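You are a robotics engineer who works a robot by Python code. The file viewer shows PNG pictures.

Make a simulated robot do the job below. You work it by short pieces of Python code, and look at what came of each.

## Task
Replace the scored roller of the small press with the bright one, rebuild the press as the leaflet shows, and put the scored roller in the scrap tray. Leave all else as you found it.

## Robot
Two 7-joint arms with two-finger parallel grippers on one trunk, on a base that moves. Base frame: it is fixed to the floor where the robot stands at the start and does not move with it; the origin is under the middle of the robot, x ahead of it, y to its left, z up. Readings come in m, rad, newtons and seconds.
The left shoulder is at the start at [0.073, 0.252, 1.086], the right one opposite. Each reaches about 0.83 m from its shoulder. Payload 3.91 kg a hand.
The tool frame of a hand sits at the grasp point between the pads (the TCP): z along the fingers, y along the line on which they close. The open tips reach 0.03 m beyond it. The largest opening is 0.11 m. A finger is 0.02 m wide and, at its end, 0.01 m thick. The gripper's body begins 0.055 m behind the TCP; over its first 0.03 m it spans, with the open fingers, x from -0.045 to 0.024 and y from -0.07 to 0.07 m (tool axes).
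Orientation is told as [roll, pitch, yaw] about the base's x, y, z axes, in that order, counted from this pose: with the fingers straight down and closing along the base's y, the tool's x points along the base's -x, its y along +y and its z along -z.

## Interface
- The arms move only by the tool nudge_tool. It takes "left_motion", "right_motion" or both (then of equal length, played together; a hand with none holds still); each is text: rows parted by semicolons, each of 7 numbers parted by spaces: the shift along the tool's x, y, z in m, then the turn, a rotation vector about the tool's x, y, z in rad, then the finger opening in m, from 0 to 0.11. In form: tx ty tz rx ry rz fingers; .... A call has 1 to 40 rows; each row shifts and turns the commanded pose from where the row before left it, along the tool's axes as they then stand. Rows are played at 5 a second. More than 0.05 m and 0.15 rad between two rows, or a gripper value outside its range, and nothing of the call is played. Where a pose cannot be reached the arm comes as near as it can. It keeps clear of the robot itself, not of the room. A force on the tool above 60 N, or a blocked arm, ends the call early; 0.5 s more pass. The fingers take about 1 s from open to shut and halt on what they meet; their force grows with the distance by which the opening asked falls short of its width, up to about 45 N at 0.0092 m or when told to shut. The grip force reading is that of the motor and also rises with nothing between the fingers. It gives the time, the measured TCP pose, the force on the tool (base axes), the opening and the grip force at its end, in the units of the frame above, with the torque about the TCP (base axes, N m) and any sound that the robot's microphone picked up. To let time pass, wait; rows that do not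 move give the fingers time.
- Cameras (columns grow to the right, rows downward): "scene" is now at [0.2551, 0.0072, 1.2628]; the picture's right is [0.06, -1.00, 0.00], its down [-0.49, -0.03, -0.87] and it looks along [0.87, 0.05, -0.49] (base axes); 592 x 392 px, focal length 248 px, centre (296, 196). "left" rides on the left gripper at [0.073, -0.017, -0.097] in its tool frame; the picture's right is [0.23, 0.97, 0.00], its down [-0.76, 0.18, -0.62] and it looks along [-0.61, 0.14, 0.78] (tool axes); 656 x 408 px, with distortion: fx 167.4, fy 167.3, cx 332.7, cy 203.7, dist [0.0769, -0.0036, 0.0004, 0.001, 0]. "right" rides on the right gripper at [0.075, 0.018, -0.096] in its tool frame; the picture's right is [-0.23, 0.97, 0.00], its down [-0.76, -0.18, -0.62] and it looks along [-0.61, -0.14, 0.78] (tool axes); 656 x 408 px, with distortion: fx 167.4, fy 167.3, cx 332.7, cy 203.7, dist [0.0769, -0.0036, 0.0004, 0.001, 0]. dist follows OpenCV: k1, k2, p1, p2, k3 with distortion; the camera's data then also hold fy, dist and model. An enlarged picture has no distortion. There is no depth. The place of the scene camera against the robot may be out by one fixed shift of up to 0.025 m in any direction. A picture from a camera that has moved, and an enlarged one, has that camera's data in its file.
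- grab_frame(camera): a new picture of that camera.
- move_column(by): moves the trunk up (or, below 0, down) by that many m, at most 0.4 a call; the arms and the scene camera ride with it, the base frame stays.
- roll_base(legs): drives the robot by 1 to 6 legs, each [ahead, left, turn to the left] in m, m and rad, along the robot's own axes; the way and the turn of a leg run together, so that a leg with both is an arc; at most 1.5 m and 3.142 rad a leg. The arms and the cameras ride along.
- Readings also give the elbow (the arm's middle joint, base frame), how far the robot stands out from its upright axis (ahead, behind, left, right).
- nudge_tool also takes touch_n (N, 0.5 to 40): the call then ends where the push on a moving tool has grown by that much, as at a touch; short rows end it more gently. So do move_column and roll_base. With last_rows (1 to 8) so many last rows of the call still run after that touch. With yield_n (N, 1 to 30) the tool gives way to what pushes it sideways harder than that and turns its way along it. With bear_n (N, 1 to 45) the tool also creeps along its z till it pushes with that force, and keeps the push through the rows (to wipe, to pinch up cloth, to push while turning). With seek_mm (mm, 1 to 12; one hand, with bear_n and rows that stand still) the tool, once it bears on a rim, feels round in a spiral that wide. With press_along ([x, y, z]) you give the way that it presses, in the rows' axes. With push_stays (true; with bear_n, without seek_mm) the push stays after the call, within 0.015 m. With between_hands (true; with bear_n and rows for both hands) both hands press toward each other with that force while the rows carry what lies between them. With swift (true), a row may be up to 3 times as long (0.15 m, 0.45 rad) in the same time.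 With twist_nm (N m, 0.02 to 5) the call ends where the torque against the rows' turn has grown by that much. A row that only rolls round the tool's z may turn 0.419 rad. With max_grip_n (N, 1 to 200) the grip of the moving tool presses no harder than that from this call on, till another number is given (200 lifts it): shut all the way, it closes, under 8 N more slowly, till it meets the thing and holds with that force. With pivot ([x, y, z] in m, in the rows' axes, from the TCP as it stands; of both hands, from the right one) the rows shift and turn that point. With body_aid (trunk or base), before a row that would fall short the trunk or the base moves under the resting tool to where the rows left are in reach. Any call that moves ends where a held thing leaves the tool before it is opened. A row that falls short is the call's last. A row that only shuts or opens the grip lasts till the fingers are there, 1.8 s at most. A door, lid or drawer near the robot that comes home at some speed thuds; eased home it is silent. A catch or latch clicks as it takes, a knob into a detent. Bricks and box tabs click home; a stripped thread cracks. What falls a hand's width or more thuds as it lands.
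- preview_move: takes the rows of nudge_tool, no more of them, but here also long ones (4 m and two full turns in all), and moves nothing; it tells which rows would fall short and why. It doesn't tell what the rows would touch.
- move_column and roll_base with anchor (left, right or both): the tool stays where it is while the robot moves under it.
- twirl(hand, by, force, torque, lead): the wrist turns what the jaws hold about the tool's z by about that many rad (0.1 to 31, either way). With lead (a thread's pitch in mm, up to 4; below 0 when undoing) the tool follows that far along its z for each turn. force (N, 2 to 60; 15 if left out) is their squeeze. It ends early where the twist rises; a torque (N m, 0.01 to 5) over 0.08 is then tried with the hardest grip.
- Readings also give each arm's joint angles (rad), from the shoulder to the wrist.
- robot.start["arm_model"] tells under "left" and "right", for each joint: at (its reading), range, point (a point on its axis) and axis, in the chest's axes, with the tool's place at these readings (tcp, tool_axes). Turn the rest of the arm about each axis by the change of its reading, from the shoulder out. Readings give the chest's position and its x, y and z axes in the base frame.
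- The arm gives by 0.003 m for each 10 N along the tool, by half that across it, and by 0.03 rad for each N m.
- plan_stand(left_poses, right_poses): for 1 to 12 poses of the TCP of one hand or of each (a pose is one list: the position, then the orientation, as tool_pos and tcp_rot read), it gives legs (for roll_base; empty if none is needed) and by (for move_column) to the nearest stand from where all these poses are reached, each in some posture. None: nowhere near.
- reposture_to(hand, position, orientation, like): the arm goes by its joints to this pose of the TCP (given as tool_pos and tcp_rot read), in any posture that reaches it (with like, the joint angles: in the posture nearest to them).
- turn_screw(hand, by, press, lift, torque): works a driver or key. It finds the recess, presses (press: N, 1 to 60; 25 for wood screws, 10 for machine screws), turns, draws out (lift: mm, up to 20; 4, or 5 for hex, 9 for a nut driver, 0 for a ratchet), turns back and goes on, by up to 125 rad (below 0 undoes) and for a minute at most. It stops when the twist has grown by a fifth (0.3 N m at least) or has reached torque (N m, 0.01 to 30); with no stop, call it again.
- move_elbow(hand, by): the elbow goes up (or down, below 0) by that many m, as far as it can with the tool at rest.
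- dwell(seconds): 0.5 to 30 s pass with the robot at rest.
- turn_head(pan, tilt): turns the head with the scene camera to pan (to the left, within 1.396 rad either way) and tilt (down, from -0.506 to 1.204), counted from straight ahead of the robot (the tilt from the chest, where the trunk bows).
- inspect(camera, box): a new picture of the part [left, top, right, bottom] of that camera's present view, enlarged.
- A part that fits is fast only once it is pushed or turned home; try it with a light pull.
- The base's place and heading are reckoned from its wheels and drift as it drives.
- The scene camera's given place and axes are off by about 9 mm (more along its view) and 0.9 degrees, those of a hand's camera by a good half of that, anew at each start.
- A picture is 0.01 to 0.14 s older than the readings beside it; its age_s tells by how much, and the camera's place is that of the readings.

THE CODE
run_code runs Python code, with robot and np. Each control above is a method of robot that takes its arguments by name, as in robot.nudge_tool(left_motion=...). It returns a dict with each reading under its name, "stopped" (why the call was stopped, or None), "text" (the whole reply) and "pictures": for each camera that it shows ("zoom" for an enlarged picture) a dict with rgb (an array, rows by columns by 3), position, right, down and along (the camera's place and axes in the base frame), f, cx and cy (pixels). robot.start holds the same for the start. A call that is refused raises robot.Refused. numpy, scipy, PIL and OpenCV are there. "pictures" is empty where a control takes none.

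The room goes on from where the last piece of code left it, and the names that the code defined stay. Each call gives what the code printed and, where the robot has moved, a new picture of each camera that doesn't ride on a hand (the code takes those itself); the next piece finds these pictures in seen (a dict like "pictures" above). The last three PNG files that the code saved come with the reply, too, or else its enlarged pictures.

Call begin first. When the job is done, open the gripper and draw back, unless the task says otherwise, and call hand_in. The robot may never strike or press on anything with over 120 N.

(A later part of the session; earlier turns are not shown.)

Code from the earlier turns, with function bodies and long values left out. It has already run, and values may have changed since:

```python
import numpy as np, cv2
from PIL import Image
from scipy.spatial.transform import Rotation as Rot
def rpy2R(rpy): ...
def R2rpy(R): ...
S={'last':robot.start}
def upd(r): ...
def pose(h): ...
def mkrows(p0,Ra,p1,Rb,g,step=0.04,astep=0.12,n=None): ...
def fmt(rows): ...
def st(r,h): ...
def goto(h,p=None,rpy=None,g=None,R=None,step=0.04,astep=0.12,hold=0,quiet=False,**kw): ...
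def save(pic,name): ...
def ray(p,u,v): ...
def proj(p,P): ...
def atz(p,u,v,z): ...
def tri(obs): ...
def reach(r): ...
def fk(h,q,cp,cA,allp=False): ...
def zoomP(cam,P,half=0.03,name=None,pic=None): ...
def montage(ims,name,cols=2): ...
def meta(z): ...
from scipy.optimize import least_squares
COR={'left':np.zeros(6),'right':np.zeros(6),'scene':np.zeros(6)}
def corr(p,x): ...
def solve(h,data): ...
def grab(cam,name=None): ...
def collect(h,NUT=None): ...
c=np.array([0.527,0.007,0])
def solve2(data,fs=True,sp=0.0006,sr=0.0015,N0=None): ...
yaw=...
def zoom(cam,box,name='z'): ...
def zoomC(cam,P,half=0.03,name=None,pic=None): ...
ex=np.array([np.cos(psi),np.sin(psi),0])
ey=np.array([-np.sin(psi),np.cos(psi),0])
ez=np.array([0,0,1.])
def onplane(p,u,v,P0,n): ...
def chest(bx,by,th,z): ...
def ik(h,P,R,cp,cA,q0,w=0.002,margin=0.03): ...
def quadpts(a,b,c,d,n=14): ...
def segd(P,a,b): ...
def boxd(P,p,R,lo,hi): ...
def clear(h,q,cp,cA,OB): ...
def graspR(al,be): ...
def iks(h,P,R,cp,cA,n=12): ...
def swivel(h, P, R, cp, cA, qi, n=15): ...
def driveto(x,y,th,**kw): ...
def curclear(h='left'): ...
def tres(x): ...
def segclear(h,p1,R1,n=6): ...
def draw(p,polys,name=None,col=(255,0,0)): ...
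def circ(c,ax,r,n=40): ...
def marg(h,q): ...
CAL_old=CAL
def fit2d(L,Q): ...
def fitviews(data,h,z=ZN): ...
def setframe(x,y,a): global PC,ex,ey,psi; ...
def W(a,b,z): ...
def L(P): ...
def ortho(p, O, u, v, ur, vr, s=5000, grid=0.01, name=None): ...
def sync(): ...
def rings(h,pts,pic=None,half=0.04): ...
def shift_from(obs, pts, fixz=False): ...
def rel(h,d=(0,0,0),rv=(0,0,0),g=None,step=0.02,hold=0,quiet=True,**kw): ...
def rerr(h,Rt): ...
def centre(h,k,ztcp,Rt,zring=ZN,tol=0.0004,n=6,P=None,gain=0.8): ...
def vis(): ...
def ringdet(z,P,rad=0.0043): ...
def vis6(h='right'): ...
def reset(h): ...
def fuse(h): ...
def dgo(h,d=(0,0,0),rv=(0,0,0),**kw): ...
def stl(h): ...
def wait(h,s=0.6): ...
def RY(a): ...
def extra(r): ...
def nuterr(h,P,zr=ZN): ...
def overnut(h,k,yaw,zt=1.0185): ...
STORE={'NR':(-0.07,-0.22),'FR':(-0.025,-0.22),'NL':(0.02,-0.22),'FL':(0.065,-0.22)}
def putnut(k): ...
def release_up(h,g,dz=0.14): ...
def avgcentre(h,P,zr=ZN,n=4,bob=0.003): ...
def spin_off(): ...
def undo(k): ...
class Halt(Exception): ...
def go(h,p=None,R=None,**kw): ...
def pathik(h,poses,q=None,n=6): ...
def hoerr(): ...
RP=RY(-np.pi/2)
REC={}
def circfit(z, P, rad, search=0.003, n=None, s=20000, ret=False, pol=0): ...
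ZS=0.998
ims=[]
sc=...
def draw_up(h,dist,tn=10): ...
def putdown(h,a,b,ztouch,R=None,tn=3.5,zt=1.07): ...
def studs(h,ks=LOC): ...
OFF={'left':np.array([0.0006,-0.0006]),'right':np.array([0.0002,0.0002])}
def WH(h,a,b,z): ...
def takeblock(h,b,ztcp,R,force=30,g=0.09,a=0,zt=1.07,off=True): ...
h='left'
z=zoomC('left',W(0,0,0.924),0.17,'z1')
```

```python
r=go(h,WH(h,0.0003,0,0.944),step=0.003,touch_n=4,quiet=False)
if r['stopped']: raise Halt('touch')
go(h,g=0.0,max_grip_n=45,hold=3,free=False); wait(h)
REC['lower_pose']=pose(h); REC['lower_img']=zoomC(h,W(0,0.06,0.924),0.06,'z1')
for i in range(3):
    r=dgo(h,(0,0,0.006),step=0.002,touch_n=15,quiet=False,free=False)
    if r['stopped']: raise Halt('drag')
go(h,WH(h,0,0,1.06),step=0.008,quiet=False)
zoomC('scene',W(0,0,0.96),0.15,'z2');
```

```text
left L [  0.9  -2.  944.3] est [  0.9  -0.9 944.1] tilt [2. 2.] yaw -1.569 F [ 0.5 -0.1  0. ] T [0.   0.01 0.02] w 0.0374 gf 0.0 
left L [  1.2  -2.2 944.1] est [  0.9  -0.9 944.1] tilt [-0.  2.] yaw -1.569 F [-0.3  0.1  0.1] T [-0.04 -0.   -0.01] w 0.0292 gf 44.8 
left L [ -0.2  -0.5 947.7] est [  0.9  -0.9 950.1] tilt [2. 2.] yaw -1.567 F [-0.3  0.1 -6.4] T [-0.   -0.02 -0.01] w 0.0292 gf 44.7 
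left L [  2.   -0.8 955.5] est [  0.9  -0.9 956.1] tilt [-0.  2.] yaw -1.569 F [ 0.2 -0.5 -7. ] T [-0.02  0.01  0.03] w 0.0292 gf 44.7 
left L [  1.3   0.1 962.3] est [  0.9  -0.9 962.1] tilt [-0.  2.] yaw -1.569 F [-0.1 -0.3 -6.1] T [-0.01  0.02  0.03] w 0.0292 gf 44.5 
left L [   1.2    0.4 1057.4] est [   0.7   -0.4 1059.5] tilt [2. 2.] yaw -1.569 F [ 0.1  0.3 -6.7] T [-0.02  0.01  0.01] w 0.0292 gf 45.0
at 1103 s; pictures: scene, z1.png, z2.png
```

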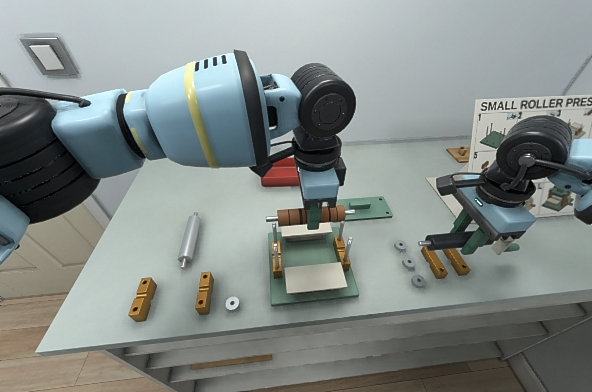

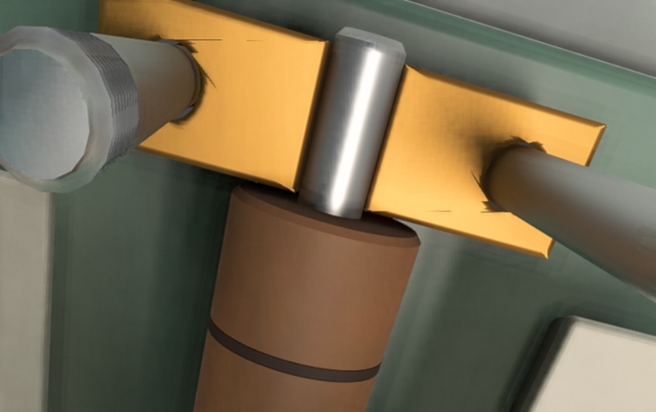

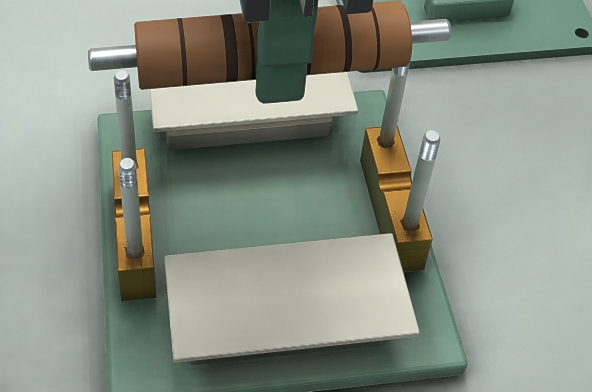

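```python
STORE['scored']=(0.10,0.17)
putdown(h,*STORE['scored'],0.914,R=RY(0),zt=1.07,tn=6)
go(h,g=0.033,hold=3,free=False); go(h,g=0.04,hold=3,free=False); wait(h,1.5)
dgo(h,(0,0,0.03),step=0.008); dgo(h,(0,0,0.09))
go(h,W(0.09,0.27,1.04),RY(0),g=0.08); sync()
z=zoomC('left',W(0.09,0.27,0.895),0.2,'z1')
ortho(z,W(0,0,0.895),ex,ey,(-0.01,0.19),(0.24,0.30),s=5000,name='o1');
```

```text
left L [ 99.6 170.  914.4] est [ 99.6 170.  914.4] tilt [-2. -3.] yaw -0.003 F [-0.6  0.4 -3.3] T [ 0.02 -0.11  0.02] w 0.0292 gf 45.5 STOP stopped in row 17 (left hand): the force on the tool changed by as muc
left L [ 99.3 169.8 914.5] est [ 99.6 170.  914.4] tilt [-2. -3.] yaw -0.003 F [ 0.1  0.4 -5.8] T [0.03 0.06 0.01] w 0.0292 gf 44.3 
left L [ 99.3 170.4 913.9] est [ 99.6 170.  914.4] tilt [-3.  0.] yaw -0.003 F [-0.6  0.4 -0.1] T [ 0.01  0.01 -0.01] w 0.0401 gf 0.0
at 1122 s; pictures: scene, z1.png, o1.png
```

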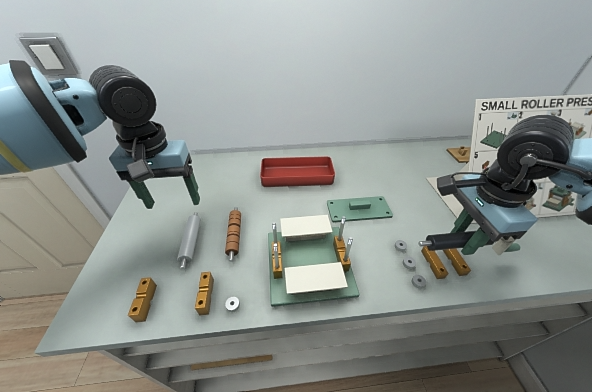

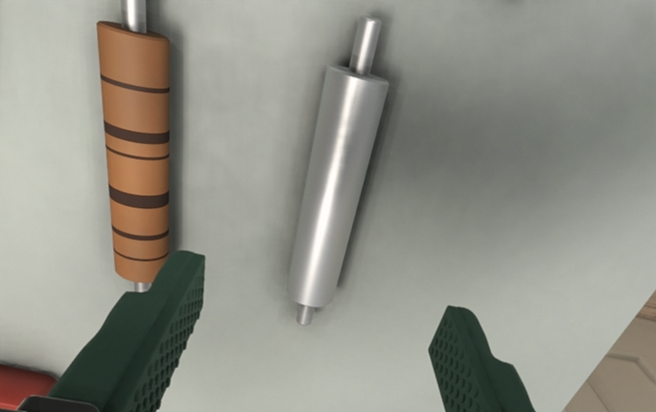

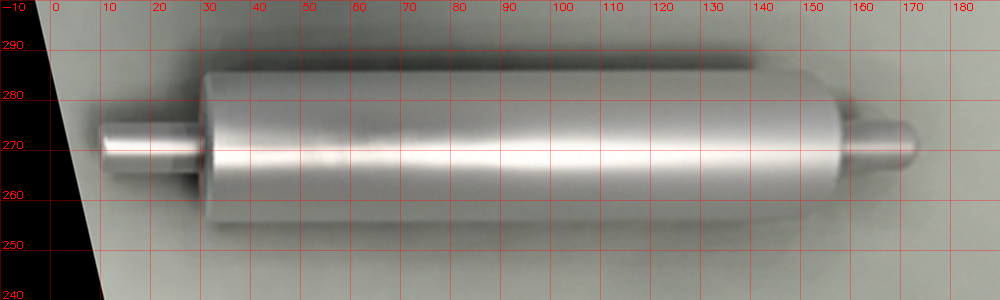

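```python
takeblock(h,0.2708,0.915,RY(0),force=45,g=0.045,a=0.090,zt=1.02,off=False)
dgo(h,(0,0,0.03),step=0.006,quiet=False)
def toolcam(z,pR):
    p,R=pR; q=dict(z); q['position']=R.T@(z['position']-p)
    for k in ('right','down','along'): q[k]=R.T@z[k]
    return q
def tw(h,x): p,R=pose(h); return p+R@np.array(x)
sync(); zb=zoomC(h,tw(h,[0.06,0,0.02]),0.06,None)
X,Y,Z=np.eye(3)
i1=ortho(toolcam(REC['lower_img'],REC['lower_pose']),[0,0,0.020],Y,X,(-0.04,0.04),(0.04,0.09),s=8000,grid=0.005)
i2=ortho(toolcam(zb,pose(h)),[0,0,0.020],Y,X,(-0.04,0.04),(0.04,0.09),s=8000,grid=0.005)
montage([i1,i2],'m')
```

```text
left L [ 89.1 269.6 914.6] est [ 89.7 270.5 914.9] tilt [ 9. -1.] yaw 0.0 F [-0.2 -0.4 -0.3] T [ 0.05  0.27 -0.07] w 0.029 gf 45.1 
left L [ 88.2 272.2 946.4] est [ 89.4 270.8 945.2] tilt [ 2. -2.] yaw -0.002 F [ 0.9 -0.1 -6.8] T [ 0.01  0.02 -0.01] w 0.029 gf 44.7
at 1131 s; pictures: scene, m.png
```

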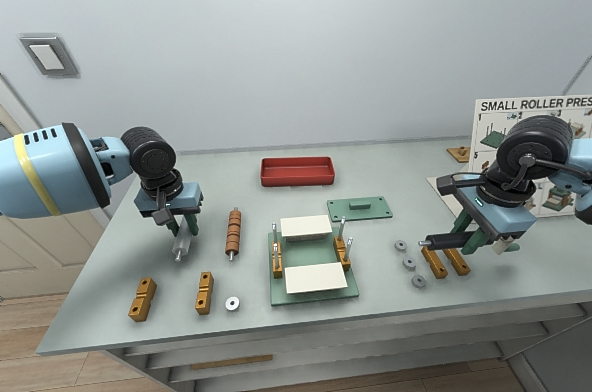

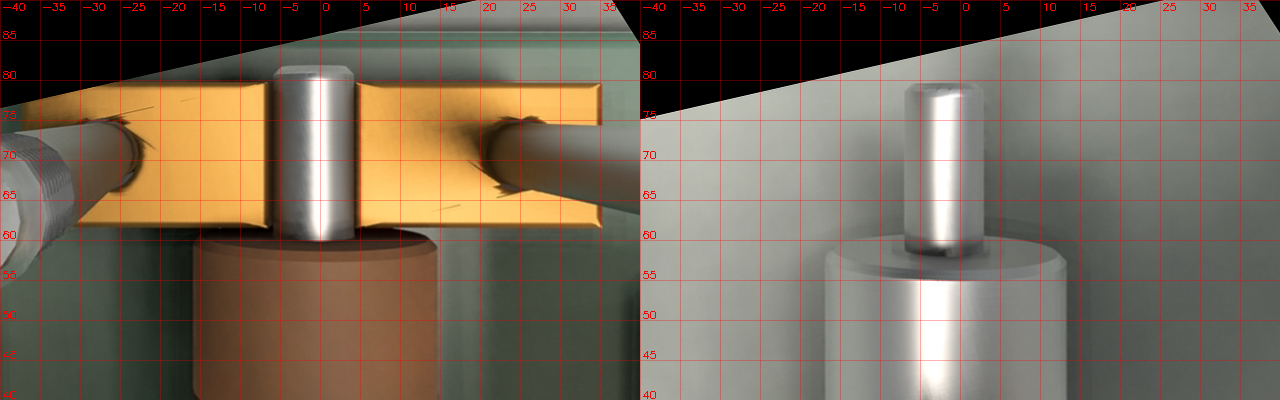

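```python
go(h,W(0.09,0.27,1.07),step=0.012)
go(h,WH(h,0,0.0013,1.07),RP,step=0.02,astep=0.1)
for zz in (1.04,1.01,0.99,0.975,0.966): go(h,WH(h,0,0.0013,zz),step=0.008)
sync(); stl(h)
def viewroller(h,zaxis_tool,zblock,name='m',xr=(0.04,0.09)):
    pR=pose(h); z=toolcam(zoomC(h,tw(h,[0.062,0,zaxis_tool]),0.075,None),pR); dz=pR[0][2]-zblock
    i1=ortho(z,[0,0,zaxis_tool],Y,X,(-0.04,0.04),xr,s=8000,grid=0.005); i2=ortho(z,[0,0,dz],Y,X,(-0.04,0.04),xr,s=8000,grid=0.005)
    z=toolcam(zoomC(h,tw(h,[-0.062,0,zaxis_tool+0.01]),0.07,None),pR)
    i3=ortho(z,[0,0,zaxis_tool],Y,X,(-0.04,0.04),(-0.09,-0.04),s=8000,grid=0.005); i4=ortho(z,[0,0,dz],Y,X,(-0.04,0.04),(-0.09,-0.04),s=8000,grid=0.005)
    montage([i1,i2,i3,i4],name)
viewroller(h,0.020,0.924); zoomC('scene',W(0,0,0.94),0.12,'z2');
```

```text
left L [ -1.1   0.4 964.8] est [  0.3   0.7 965.8] tilt [3. 3.] yaw -1.569 F [ 0.4 -0.2 -6.2] T [0.02 0.04 0.  ] w 0.029 gf 45.3
at 1142 s; pictures: scene, m.png, z2.png
```

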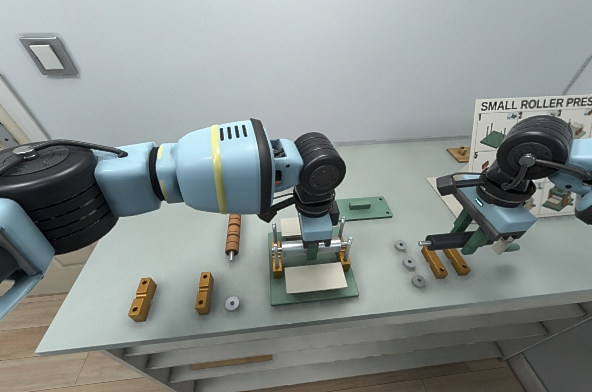

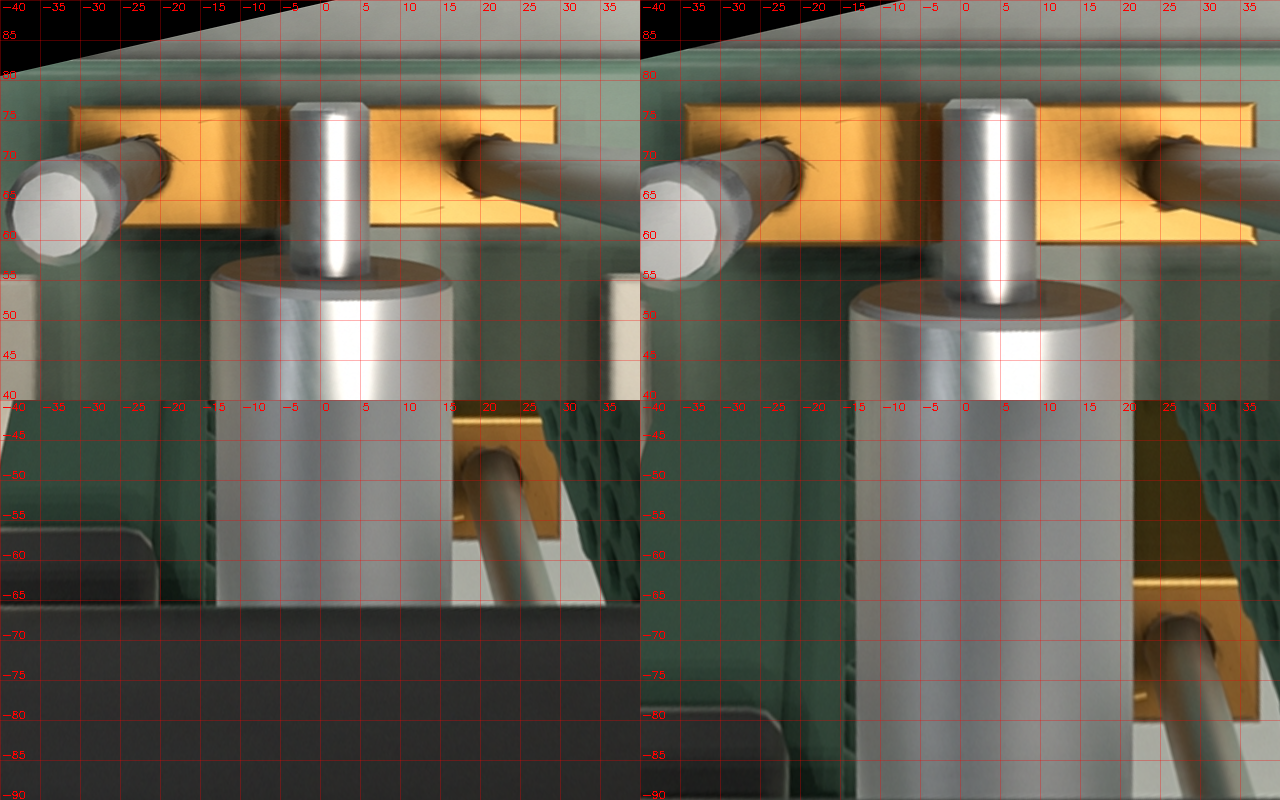

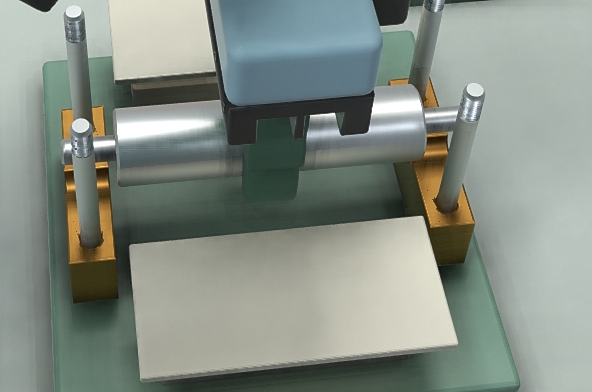

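```python
CT={}
for hh in ('left','right'):
    D={}
    for k,z,e,pR in CAL_old[hh]:
        q=toolcam(z,pR); D[tuple(z['position'])]=(q['position'],Rot.from_matrix(np.c_[q['right'],q['down'],q['along']]))
    P=np.array([v[0] for v in D.values()]); Rm=Rot.concatenate([v[1] for v in D.values()]); m=Rm.mean()
    print(hh,P.mean(0),P.std(0),(m.inv()*Rm).as_rotvec().std(0)); M=m.as_matrix()
    CT[hh]=corr(dict(position=P.mean(0),right=M[:,0],down=M[:,1],along=M[:,2]),COR[hh])
print(CT)
for z,pR in [(REC['lower_img'],REC['lower_pose']),(grab('left'),pose('left'))]: print(toolcam(z,pR)['position'],toolcam(z,pR)['along'])
def tc(hh,z): q=dict(z); q.update(CT[hh]); return q
i1=ortho(tc(h,REC['lower_img']),[0,0,0.020],Y,X,(-0.04,0.04),(0.04,0.09),s=8000,grid=0.005)
i2=ortho(tc(h,zb),[0,0,0.020],Y,X,(-0.04,0.04),(0.04,0.09),s=8000,grid=0.005)
z=zoomC(h,tw(h,[0.062,0,0.02]),0.075,None)
i3=ortho(tc(h,z),[0,0,0.020],Y,X,(-0.04,0.04),(0.04,0.09),s=8000,grid=0.005)
i4=ortho(tc(h,z),[0,0,0.041],Y,X,(-0.04,0.04),(0.04,0.09),s=8000,grid=0.005)
montage([i1,i2,i3,i4],'m')
```

```text
left [ 0.0728 -0.0174 -0.0967] [0.0008 0.0009 0.001 ] [0.0014 0.0014 0.001 ]
right [ 0.0751  0.0174 -0.0954] [0.0009 0.0008 0.0009] [0.0011 0.0014 0.0014]
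{'left': {'position': array([ 0.0762, -0.015 , -0.1013]), 'right': array([0.2208, 0.9753, 0.0027]), 'down': array([-0.7633,  0.1745, -0.622 ]), 'along': array([-0.6071,  0.1353,  0.783 ])}, 'right': {'position': array([ 0.0643,  0.0175, -0.097 ]), 'right': array([-0.2286,  0.9735,  0.0051]), 'down': array([-0.7578, -0.1746, -0.6287]), 'along': array([-0.6111, -0.1476,  0.7777])}}
[ 0.0762 -0.0158 -0.1017] [-0.6064  0.1377  0.7832]
[ 0.0748 -0.0131 -0.101 ] [-0.6058  0.1343  0.7842]
at 1142 s; pictures: m.png
```

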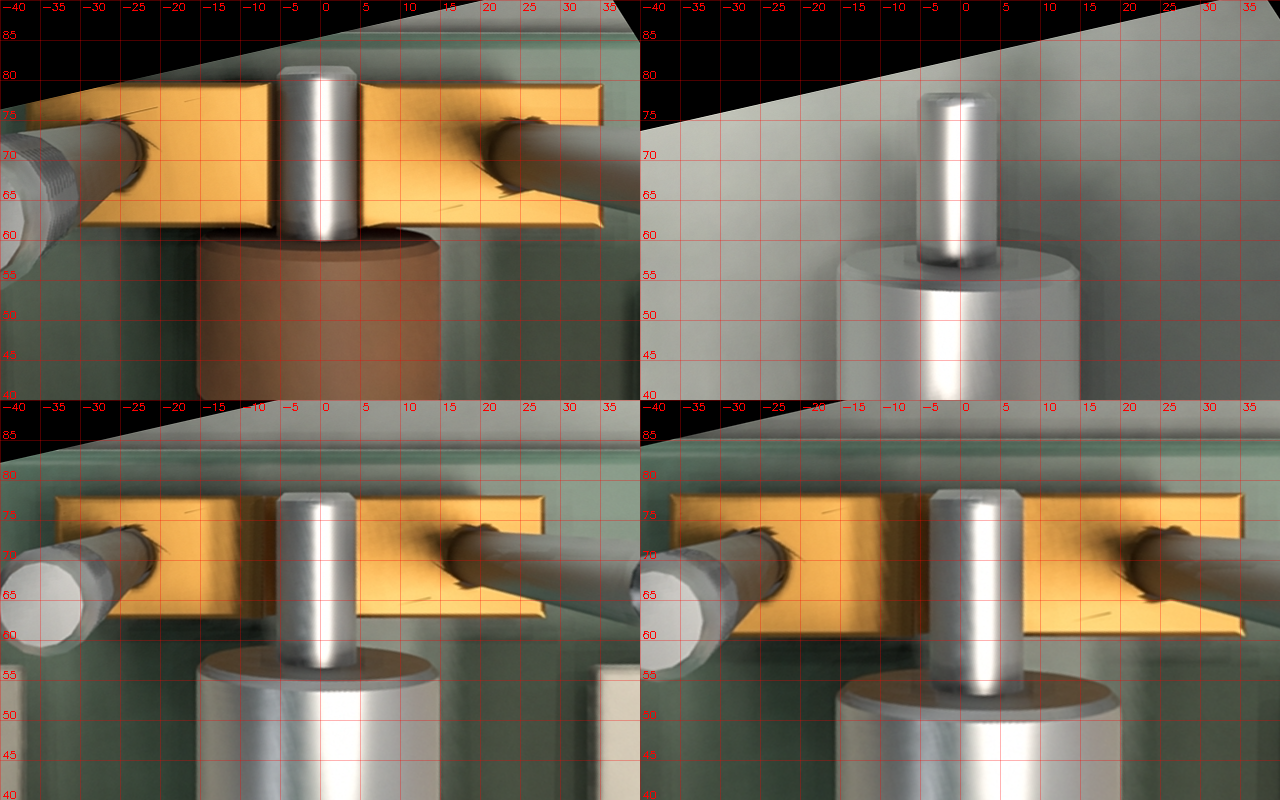

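```python
def viewroller(h,za,dz,name='m'):
    z=tc(h,zoomC(h,tw(h,[0.062,0,za]),0.075,None))
    i1=ortho(z,[0,0,za],Y,X,(-0.04,0.04),(0.045,0.09),s=8000,grid=0.005); i2=ortho(z,[0,0,dz],Y,X,(-0.04,0.04),(0.045,0.09),s=8000,grid=0.005)
    montage([i1,i2],name)
dgo(h,(0,0.002,-0.004),step=0.002); sync(); stl(h)
viewroller(h,0.020,pose(h)[0][2]-0.924,'m1')
r=dgo(h,(0,0,-0.008),step=0.001,touch_n=3,quiet=False); sync()
viewroller(h,0.020,pose(h)[0][2]-0.924,'m2')
```

```text
left L [ -1.4   2.  960.6] est [ -0.    2.5 961.5] tilt [3. 3.] yaw -1.569 F [ 0.1  0.2 -7.1] T [0.   0.03 0.  ] w 0.029 gf 45.4 
left L [ -0.4   1.4 954.2] est [ -0.1   2.3 953.6] tilt [3. 3.] yaw -1.569 F [-0.5  0.2 -6.9] T [ 0.02 -0.02 -0.01] w 0.029 gf 45.3
at 1146 s; pictures: scene, m1.png, m2.png
```

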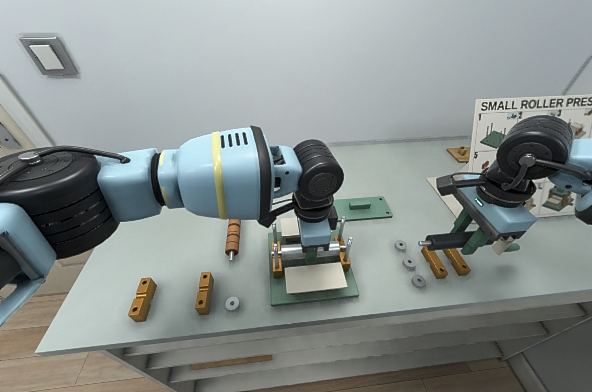

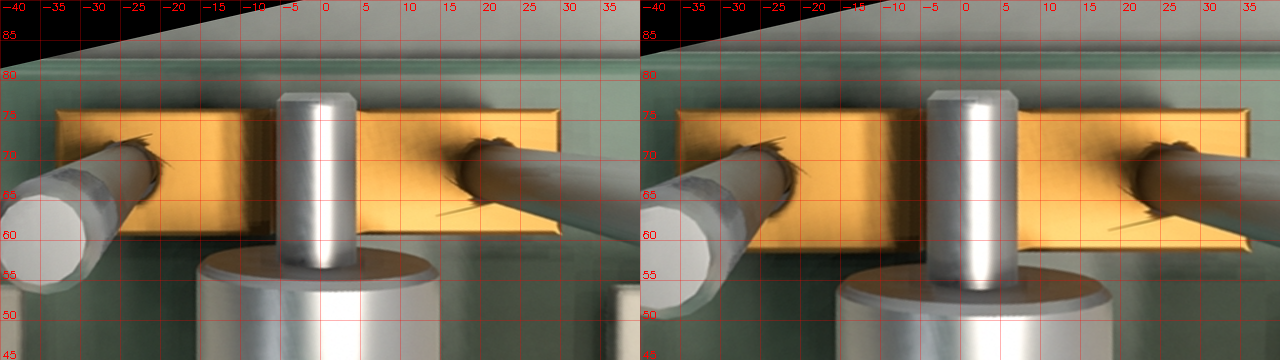

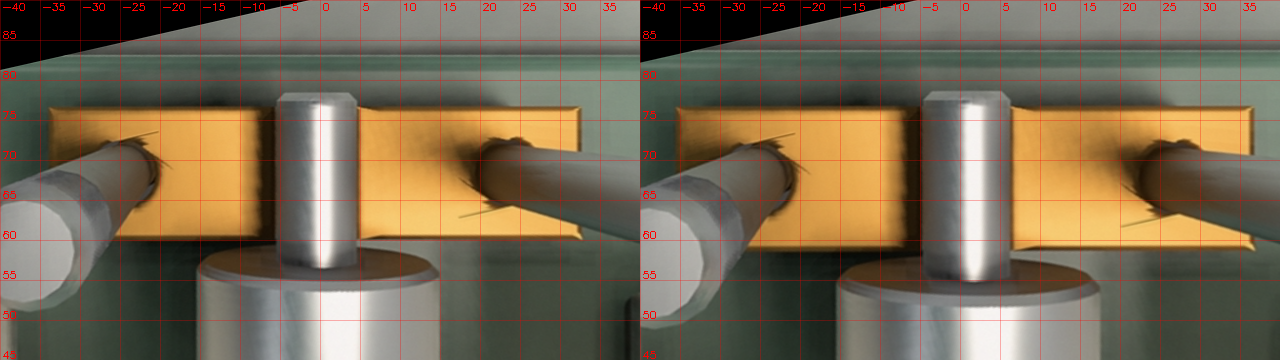

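```python
dgo(h,(0.0005,0.0002,0),free=False)
r=dgo(h,(0,0,-0.016),step=0.001,touch_n=6,quiet=False); wait(h)
viewroller(h,0.020,pose(h)[0][2]-0.924,'m1')
if pose(h)[0][2]<0.9465:
    go(h,g=0.038,hold=4,free=False); wait(h)
    dgo(h,(0,0,0.035),step=0.005,touch_n=5); go(h,WH(h,0,0,1.07)); sync()
    z=zoomC('left',W(0,0,0.924),0.2,None)
    ortho(z,W(0,0,0.924),-ey,ex,(-0.09,0.09),(-0.05,0.05),s=5000,name='o1')
zoomC('scene',W(0,0,0.94),0.12,'z2');
```

```text
left L [  1.1   2.5 945.1] est [  1.1   2.5 945.1] tilt [ 1. -7.] yaw -1.571 F [-1.4  0.2 -4.3] T [-0.02  0.03  0.02] w 0.029 gf 45.0 STOP stopped in row 13 (left hand): the force on the tool changed by as muc
left L [  0.9   2.9 945.4] est [  1.1   2.5 945.1] tilt [ 1. -2.] yaw -1.572 F [-0.2  0.  -3.5] T [-0.17 -0.01  0.  ] w 0.029 gf 44.7 
left L [  0.8   3.1 945.4] est [  1.1   2.5 945.1] tilt [2. 0.] yaw -1.57 F [-0.1 -0.2  1. ] T [-0.   -0.02  0.03] w 0.0381 gf 0.1
at 1156 s; pictures: scene, m1.png, o1.png, z2.png
```

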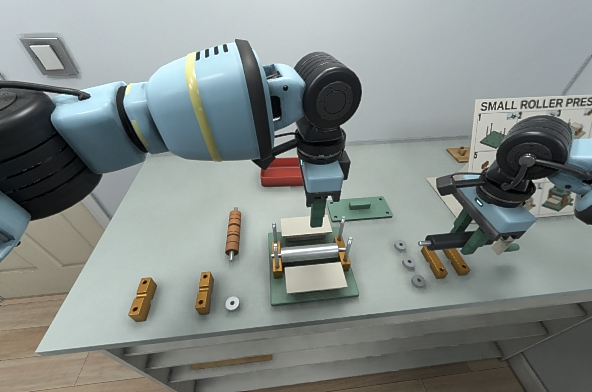

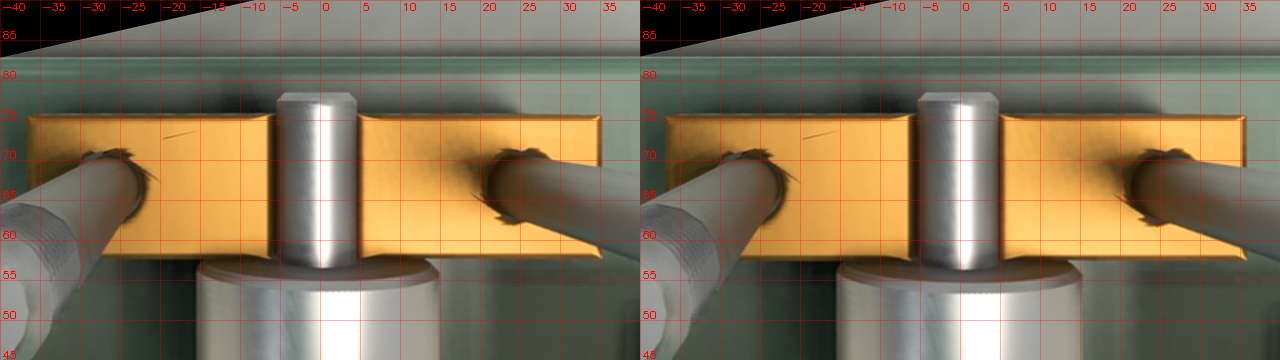

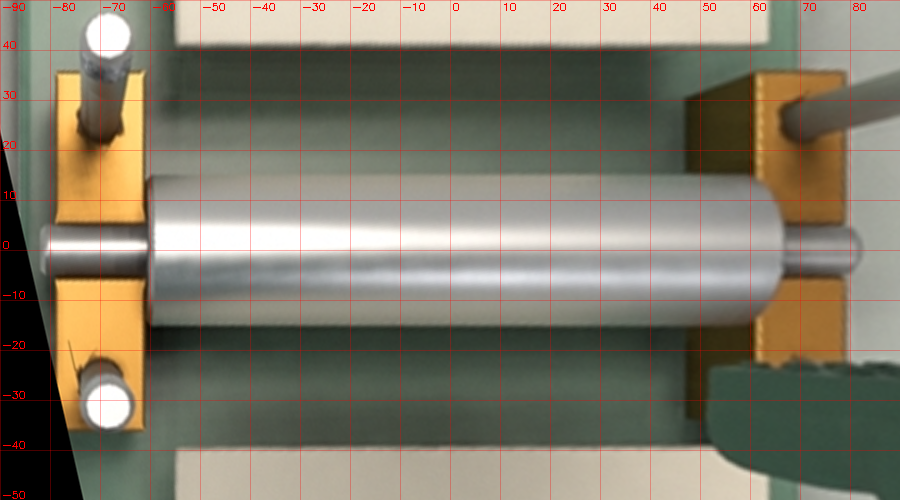

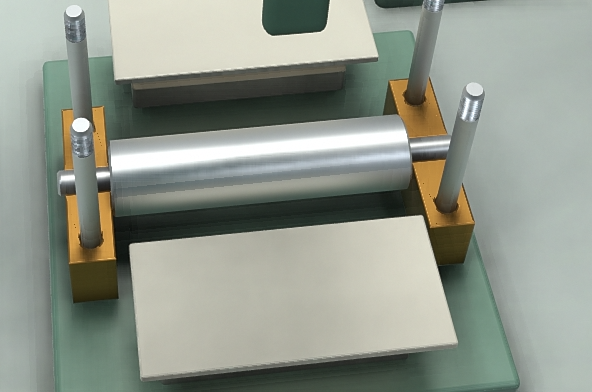

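```python
def pairfit(h,Pa,Pb,rad,pol=0,search=0.004,D=0.052,ims=None):
    # Pa,Pb: guesses in the tool frame; depth from the known spacing
    pic=grab(h); out=[];scs=[]; R=pose(h)[1]
    for P in (Pa,Pb):
        uv=proj(tc(h,pic),P)[0]; d=np.linalg.norm(P-CT[h]['position']); hw=max(pic['f']*0.022/d,8); H_,W_=pic['rgb'].shape[:2]
        box=[max(0,uv[0]-hw),max(0,uv[1]-hw*0.63),min(W_,uv[0]+hw),min(H_,uv[1]+hw*0.63)]
        z=tc(h,robot.inspect(camera=h,box=[int(round(b)) for b in box])['pictures']['zoom'])
        Xc,sc=circfit(z,np.array(P,float),rad,search=search,n=(X,Y),pol=pol); out.append(Xc); scs.append(round(float(sc),1))
        if ims is not None: ims.append(cv2.resize(draw(z,[circ(Xc,Z,rad)]),None,fx=0.5,fy=0.5,interpolation=cv2.INTER_AREA))
    c=CT[h]['position']; k=D/np.linalg.norm(out[0]-out[1]); A,B=[c+(o-c)*k for o in out]
    yaw=np.arctan2(-(B-A)[0],(B-A)[1])
    return (A+B)/2,yaw,scs,k
def t_of(h,Pw): p,R=pose(h); return R.T@(np.array(Pw)-p)
def blockpair(h,a,b,z,rad,pol=0,ims=None,search=0.004):
    Pa,Pb=t_of(h,W(a-0.026,b,z)),t_of(h,W(a+0.026,b,z))
    if Pa[1]>Pb[1]: Pa,Pb=Pb,Pa
    return pairfit(h,Pa,Pb,rad,pol,search=search,ims=ims)
def pickblock(h,key,ztop,force=30):
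    a,b=STORE[key]
    go(h,W(a,b,1.06),RP,g=0.09); go(h,W(a,b,0.99)); go(h,W(a,b,ztop+0.04),step=0.015); sync()
    ims=[]; c,yaw,sc,k=blockpair(h,a,b,ztop,0.0047,ims=ims); print('on table',(c*1000).round(1),round(yaw,3),sc,round(k,3))
    R=pose(h)[1]; d=R@c; 
    if abs(k-1)>0.025 or abs(yaw)>0.05: montage(ims,'fail'); raise Halt('fit')
    dgo(h,(d@ex,d@ey,0),rv=(0,0,-yaw),free=False)
    r=dgo(h,(0,0,d[2]+0.014),step=0.004,touch_n=4,free=False)
    if r['stopped']: raise Halt('touch')
    go(h,g=0.0,max_grip_n=force,hold=3,free=False); wait(h)
    dgo(h,(0,0,0.02),step=0.005); sync()
    c,yaw,sc,k=pairfit(h,np.array([0,-0.026,0.014]),np.array([0,0.026,0.014]),0.0047,ims=ims); print('in hand',(c*1000).round(1),round(yaw,3),sc,round(k,3))
    montage(ims,'m',4); return c,yaw
HB=pickblock(h,'midR',0.913)
```

```text
on table [-0.   0.1 40.9] -0.002 [5.1, 6.5] 1.004
left L [-51.9 329.5 925.8] est [-50.  330.2 926.1] tilt [2. 2.] yaw -1.57 F [-0.6  0.1  0.4] T [ 0.01 -0.07  0.03] w 0.0718 gf 26.3 
in hand [-0.  -0.3 12.3] 0.005 [3.6, 6.4] 0.985
at 1167 s; pictures: scene, m.png
```

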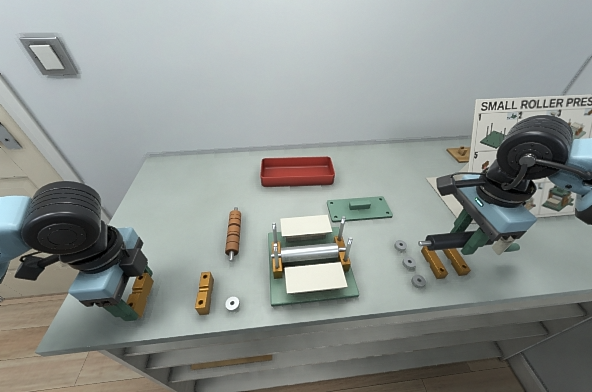

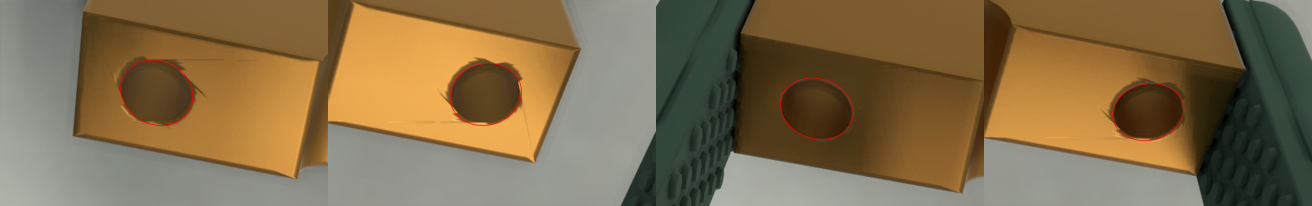

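```python
def boxlines(c,yaw,H,w=0.036,t=0.009):
    Rz=Rot.from_euler('z',yaw).as_matrix(); f=lambda x,y,z: c+Rz@[x,y,z]
    return [np.array([f(t,-w,0),f(t,w,0),f(-t,w,0),f(-t,-w,0),f(t,-w,0)]),np.array([f(t,-w,0),f(t,-w,H),f(t,w,H),f(t,w,0)])]
def edgefit(z,segs,x0,model,it=3,rng=(14,7,4)):
    g=cv2.GaussianBlur(z['rgb'].astype(np.float32),(0,0),0.8); x=np.array(x0,float)
    for rr in rng:
        Q=[];Nn=[];idx=[]
        P=model(x)
        for si,(i,j,t0,t1) in enumerate(segs):
            a,b=proj(z,[P[i],P[j]]); n=np.array([-(b-a)[1],(b-a)[0]]); n/=np.linalg.norm(n); ts=np.linspace(t0,t1,14)
            uv=proj(z,P[i]+np.outer(ts,P[j]-P[i])); o=np.arange(-rr,rr+.01,0.25)
            S_=(uv[:,None,:]+o[None,:,None]*n).astype(np.float32); v=cv2.remap(g,S_[...,0],S_[...,1],cv2.INTER_LINEAR,borderMode=cv2.BORDER_REPLICATE)
            d=np.linalg.norm(np.gradient(v,axis=1),axis=2)
            for t,u,dd in zip(ts,uv,d): Q.append(u+o[dd.argmax()]*n); Nn.append(n); idx.append((i,j,t))
        Q=np.array(Q);Nn=np.array(Nn)
        def res(y):
            P=model(y); return np.sum((proj(z,np.array([P[i]+t*(P[j]-P[i]) for i,j,t in idx]))-Q)*Nn,1)
        s=least_squares(res,x,loss='cauchy',f_scale=0.7,x_scale=0.001); x=s.x
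    return x,np.median(np.abs(s.fun))
def blockfit(h,c,yaw,H,name='z1'):
    z=tc(h,zoomC(h,tw(h,c+[0.004,0,H/3]),0.062,None))
    def model(x):
        Rz=Rot.from_euler('z',x[3]).as_matrix(); t,w=0.009,0.036
        return np.array([x[:3]+Rz@p for p in [(t,-w,0),(t,w,0),(-t,w,0),(-t,-w,0),(t,-w,H),(t,w,H)]])
    segs=[(2,3,0.05,0.38),(2,3,0.62,0.95),(4,5,0.05,0.38),(4,5,0.62,0.95),(0,4,0.1,0.95),(1,5,0.1,0.95),(1,2,0.1,0.9),(0,3,0.1,0.9)]
    x,e=edgefit(z,segs,np.r_[c,yaw],model); draw(z,boxlines(x[:3],x[3],H),name); print('block',(x[:3]*1000).round(2),round(x[3],4),'res',round(e,2)); return x[:3],x[3]
go(h,W(-0.05,0.33,1.09),step=0.02); go(h,WH(h,0,-0.07,1.09),step=0.025); go(h,WH(h,0,-0.07,1.076),step=0.01); sync()
HB2=blockfit(h,HB[0],HB[1],0.033)
ims=[]; c,yaw,sc,k=blockpair(h,0,-0.07,ZS,0.003,ims=ims); print('studs',(c*1000).round(1),round(yaw,4),sc,round(k,3)); montage(ims,'m'); stl(h)
```

```text
>> ['heard: thud']
left L [ -51.7  329.5 1061.6] est [ -51.7  329.5 1061.6] tilt [4. 0.] yaw -1.57 F [ 0.2 -0.6 -0.3] T [-0.01 -0.02  0.01] w 0.0487 gf 0.1 STOP stopped in row 8 (left hand): the held thing left the tool; the comman
Traceback (most recent call last):
  File "code98", line 27, in <module>
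    go(h,W(-0.05,0.33,1.09),step=0.02); go(h,WH(h,0,-0.07,1.09),step=0.025); go(h,WH(h,0,-0.07,1.076),step=0.01); sync()
    ~~^^^^^^^^^^^^^^^^^^^^^^^^^^^^^^^^
  File "code70", line 6, in go
    if 'out of reach' in r['text'] or (r['stopped'] and not ('as much as was asked' in r['stopped'])) and not kw.get('bear_n'): raise Halt(r['stopped'] or 'short')
                                                                                                                                ^^^^^^^^^^^^^^^^^^^^^^^^^^^^^^^^^^^
Halt: stopped in row 8 (left hand): the held thing left the tool; the commanded pose is now the measured one
at 1170 s; pictures: scene
```

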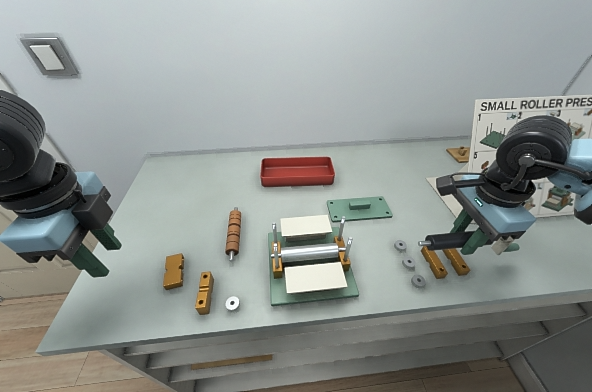

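```python
print(S['last']['text'])
reset(h); go(h,W(0.02,0.29,1.04),RY(0),g=0.11); sync()
z=zoomC(h,W(0.0,0.27,0.89),0.2,'z1')
ortho(z,W(0,0,0.897),-ey,ex,(-0.35,-0.19),(-0.09,0.07),s=5000,name='o1')
zoomC('scene',W(0.0,0.27,0.89),0.1,'z2'); stl('right')
```

```text
clock: 1169.2
left_tool_pos: [0.431, 0.3284, 1.0616]
left_tcp_rot: [0.004, 0.0, -1.435]
left_ft_force: [0.3, -0.6, -0.3]
left_torque: [-0.01, -0.02, 0.01]
left_gripper_width: 0.0487
left_grip_force: 0.1
left_joint angles: [1.874, 1.019, -1.487, 2.164, 1.627, -1.648, -0.384]
left_elbow: [0.2521, 0.5795, 1.2257]
right_tool_pos: [0.5253, -0.2847, 0.9983]
right_tcp_rot: [-0.003, -0.001, -1.434]
right_ft_force: [0.2, -0.5, -6.3]
right_torque: [-0.02, 0.01, 0.0]
right_gripper_width: 0.0291
right_grip_force: 44.9
right_joint angles: [1.625, 1.206, -1.391, 1.962, -1.66, 1.573, -0.867]
right_elbow: [0.2954, -0.4943, 1.1916]
left joints allow a turn about the tool's z of: [2.618, -3.316]
trunk travel left (down, up): [-0.475, 0.04]
robot x, y, heading: [0.0678, 0.0407, 0.089]
stands out: [0.48, 0.28, 0.585, 0.623]
chest position: [0.0846, 0.0409, 1.2259]
chest axes: [[0.9554, 0.0902, -0.2812], [-0.0939, 0.9956, 0.0002], [0.28, 0.0262, 0.9597]]
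head pan, tilt: [-0.079, 0.75]
heard: thud
stops so far: 1
stopped in row 8 (left hand): the held thing left the tool; the commanded pose is now the measured one
right L [ -40.9 -291.   998.2] est [ -40.6 -290.3  999.7] tilt [-3. -1.] yaw -1.569 F [ 0.3 -0.1 -7.6] T [-0.03  0.02 -0.02] w 0.0291 gf 44.9
at 1174 s; pictures: scene, z1.png, o1.png, z2.png
```

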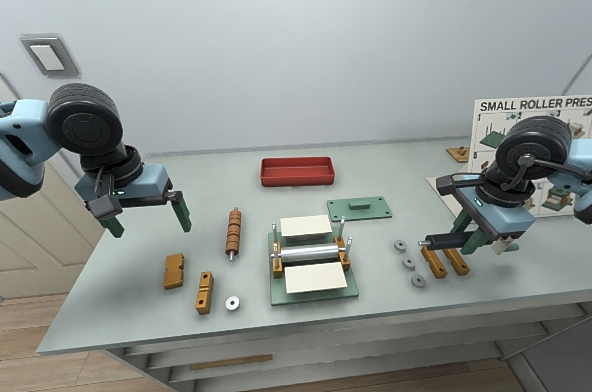

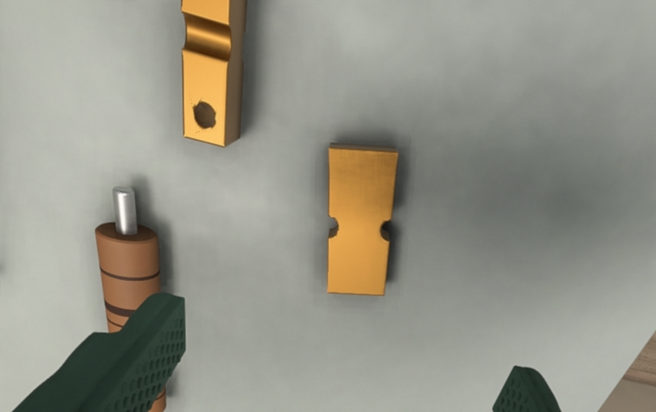

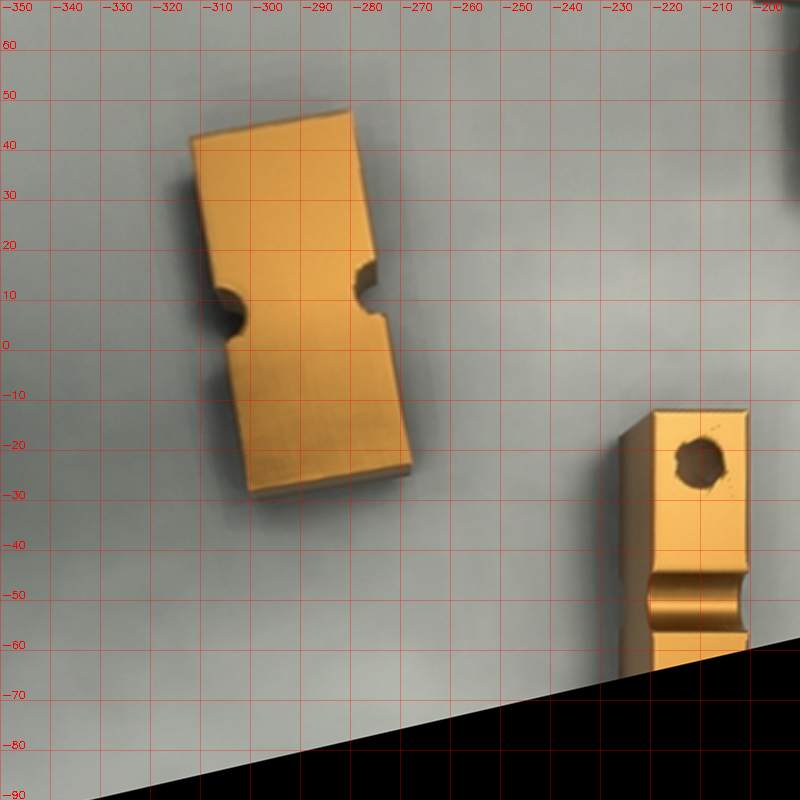

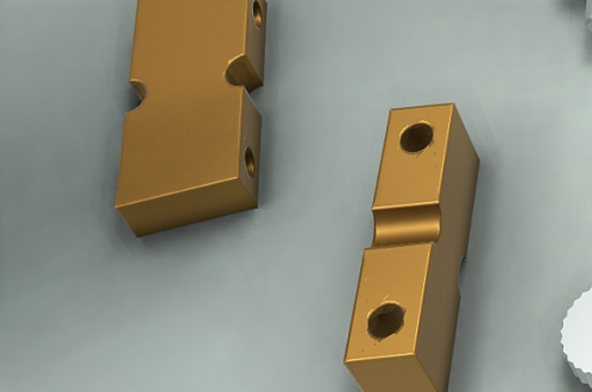

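```python
import shutil; shutil.copy('m.png','midR_top.png')
BC=W(0.0098,0.290,0.888); by=0.166; bx_=np.cos(by)*ex+np.sin(by)*ey; by_=-np.sin(by)*ex+np.cos(by)*ey
Rb=RY(by-np.pi/2)
def lean(al): return Rot.from_rotvec(-bx_*al).as_matrix()@Rb   # al>0: wrist to the left
for al in (0.8,-0.8,-0.7): 
    R=lean(al); print(al,R[:,2]@ey); pathik(h,[(BC+[0,0,0.08],R),(BC+[0,0,0.02],R)])
go(h,BC+0.02*by_+[0,0,0.08],Rb,g=0.1); sync()
za=zoomC(h,BC+0.0165*by_,0.06,None)
i1=ortho(za,BC+0.0165*by_,bx_,ez,(-0.04,0.04),(-0.012,0.012),s=12000,grid=0)
go(h,BC+[0,0,0.14]); go(h,BC-0.03*by_+[0,0,0.12],RY(by+np.pi/2-0.3)); go(h,BC-0.05*by_+[0,0,0.08]); sync()
zb=zoomC(h,BC-0.0165*by_,0.06,None)
i2=ortho(zb,BC-0.0165*by_,bx_,ez,(-0.04,0.04),(-0.012,0.012),s=12000,grid=0)
montage([i1,i2],'m2',1); Image.open('midR_top.png').save('m3.png')
```

```text
0.8 -0.7074950341857715
left [ 1.39  1.14 -1.37  1.91  1.9  -0.81 -0.86] err 0.0 marg 0.46 elb [-0.24  0.63  1.15]
left [ 1.29  1.09 -1.4   1.83  1.89 -0.73 -0.97] err 0.0 marg 0.61 elb [-0.24  0.62  1.13]
-0.8 0.7074950341857715
left [ 1.88  0.36 -1.97  1.6   1.48 -1.98 -0.13] err 0.0 marg 0.03 elb [-0.08  0.42  1.22]
left [ 1.77  0.32 -2.01  1.51  1.41 -1.89 -0.13] err 0.0 marg 0.04 elb [-0.08  0.41  1.18]
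-0.7 0.6353620195568233
left [ 1.83  0.43 -1.86  1.64  1.43 -1.97 -0.14] err 0.0 marg 0.04 elb [-0.09  0.44  1.2 ]
left [ 1.73  0.39 -1.91  1.56  1.35 -1.88 -0.14] err 0.0 marg 0.05 elb [-0.09  0.43  1.17]
at 1185 s; pictures: scene, midR_top.png, m2.png, m3.png
```

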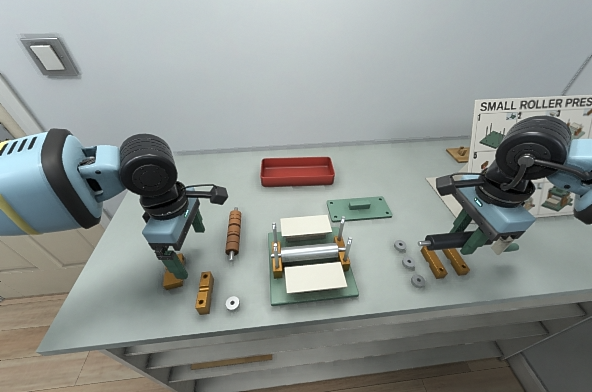

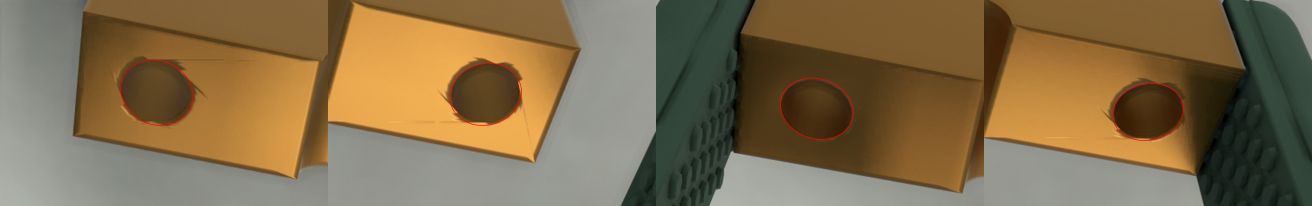

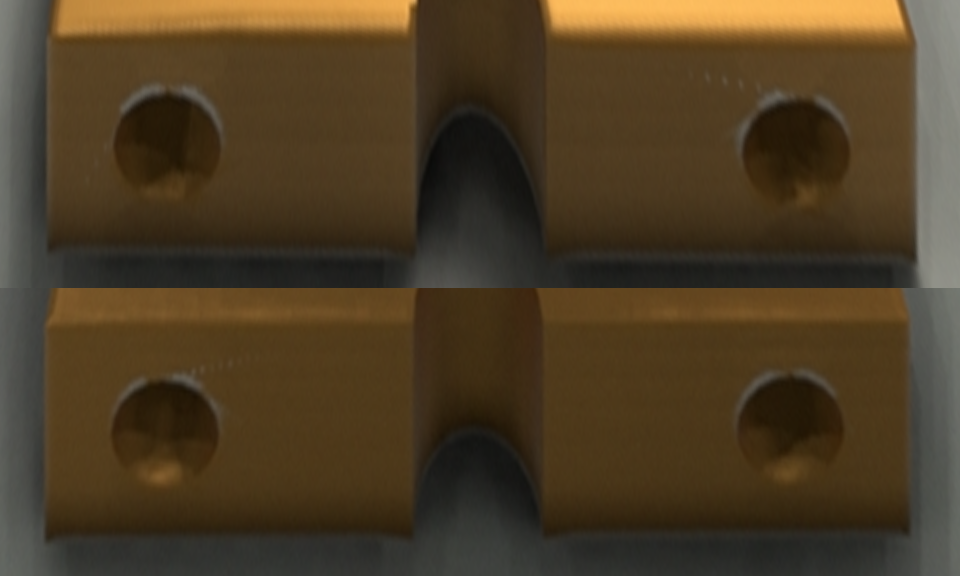

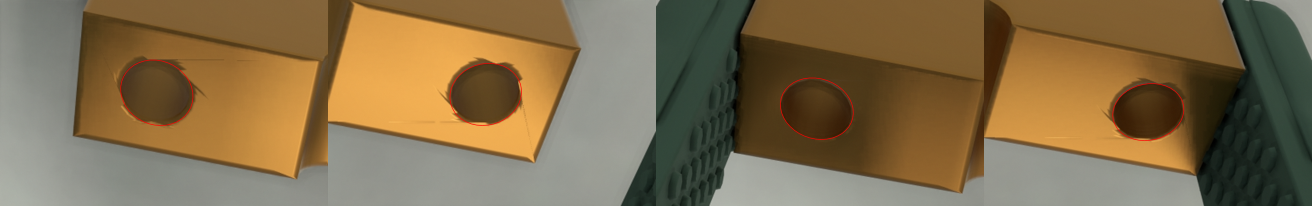

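```python
go(h,BC+[0,0,0.13]); go(h,BC+[0,0,0.13],Rb,g=0.095)
BC=W(0.0098,0.290,0.8888)
R45=lean(np.pi/4); P45=BC-R45@[0.0047,0,0.0247]
go(h,P45+[0,0,0.08],R45); go(h,P45+[0,0,0.04],step=0.015); sync()
z=zoomC(h,BC,0.08,None); 
draw(z,[np.array([BC+s1*0.036*bx_+s2*0.0165*by_+[0,0,0.009] for s1,s2 in [(1,1),(1,-1),(-1,-1),(-1,1),(1,1)]])],'z1')
r=go(h,P45-[0,0,0.004],step=0.002,touch_n=3,quiet=False); print(L(P45))
if r['stopped']: dgo(h,(0,0,0.0008),free=False)
zoomC('scene',BC,0.1,'z2'); grab(h,'h1');
```

```text
left L [  7.4 304.6 907.7] est [  7.4 304.6 907.7] tilt [ 120. -694.] yaw -1.401 F [0.3 0.9 0.4] T [ 0.05 -0.03  0.06] w 0.0948 gf 0.1 STOP stopped in row 22 (left hand): the force on the tool changed by as muc
[0.0075 0.3039 0.9096]
at 1201 s; pictures: scene, z1.png, z2.png, h1.png
```

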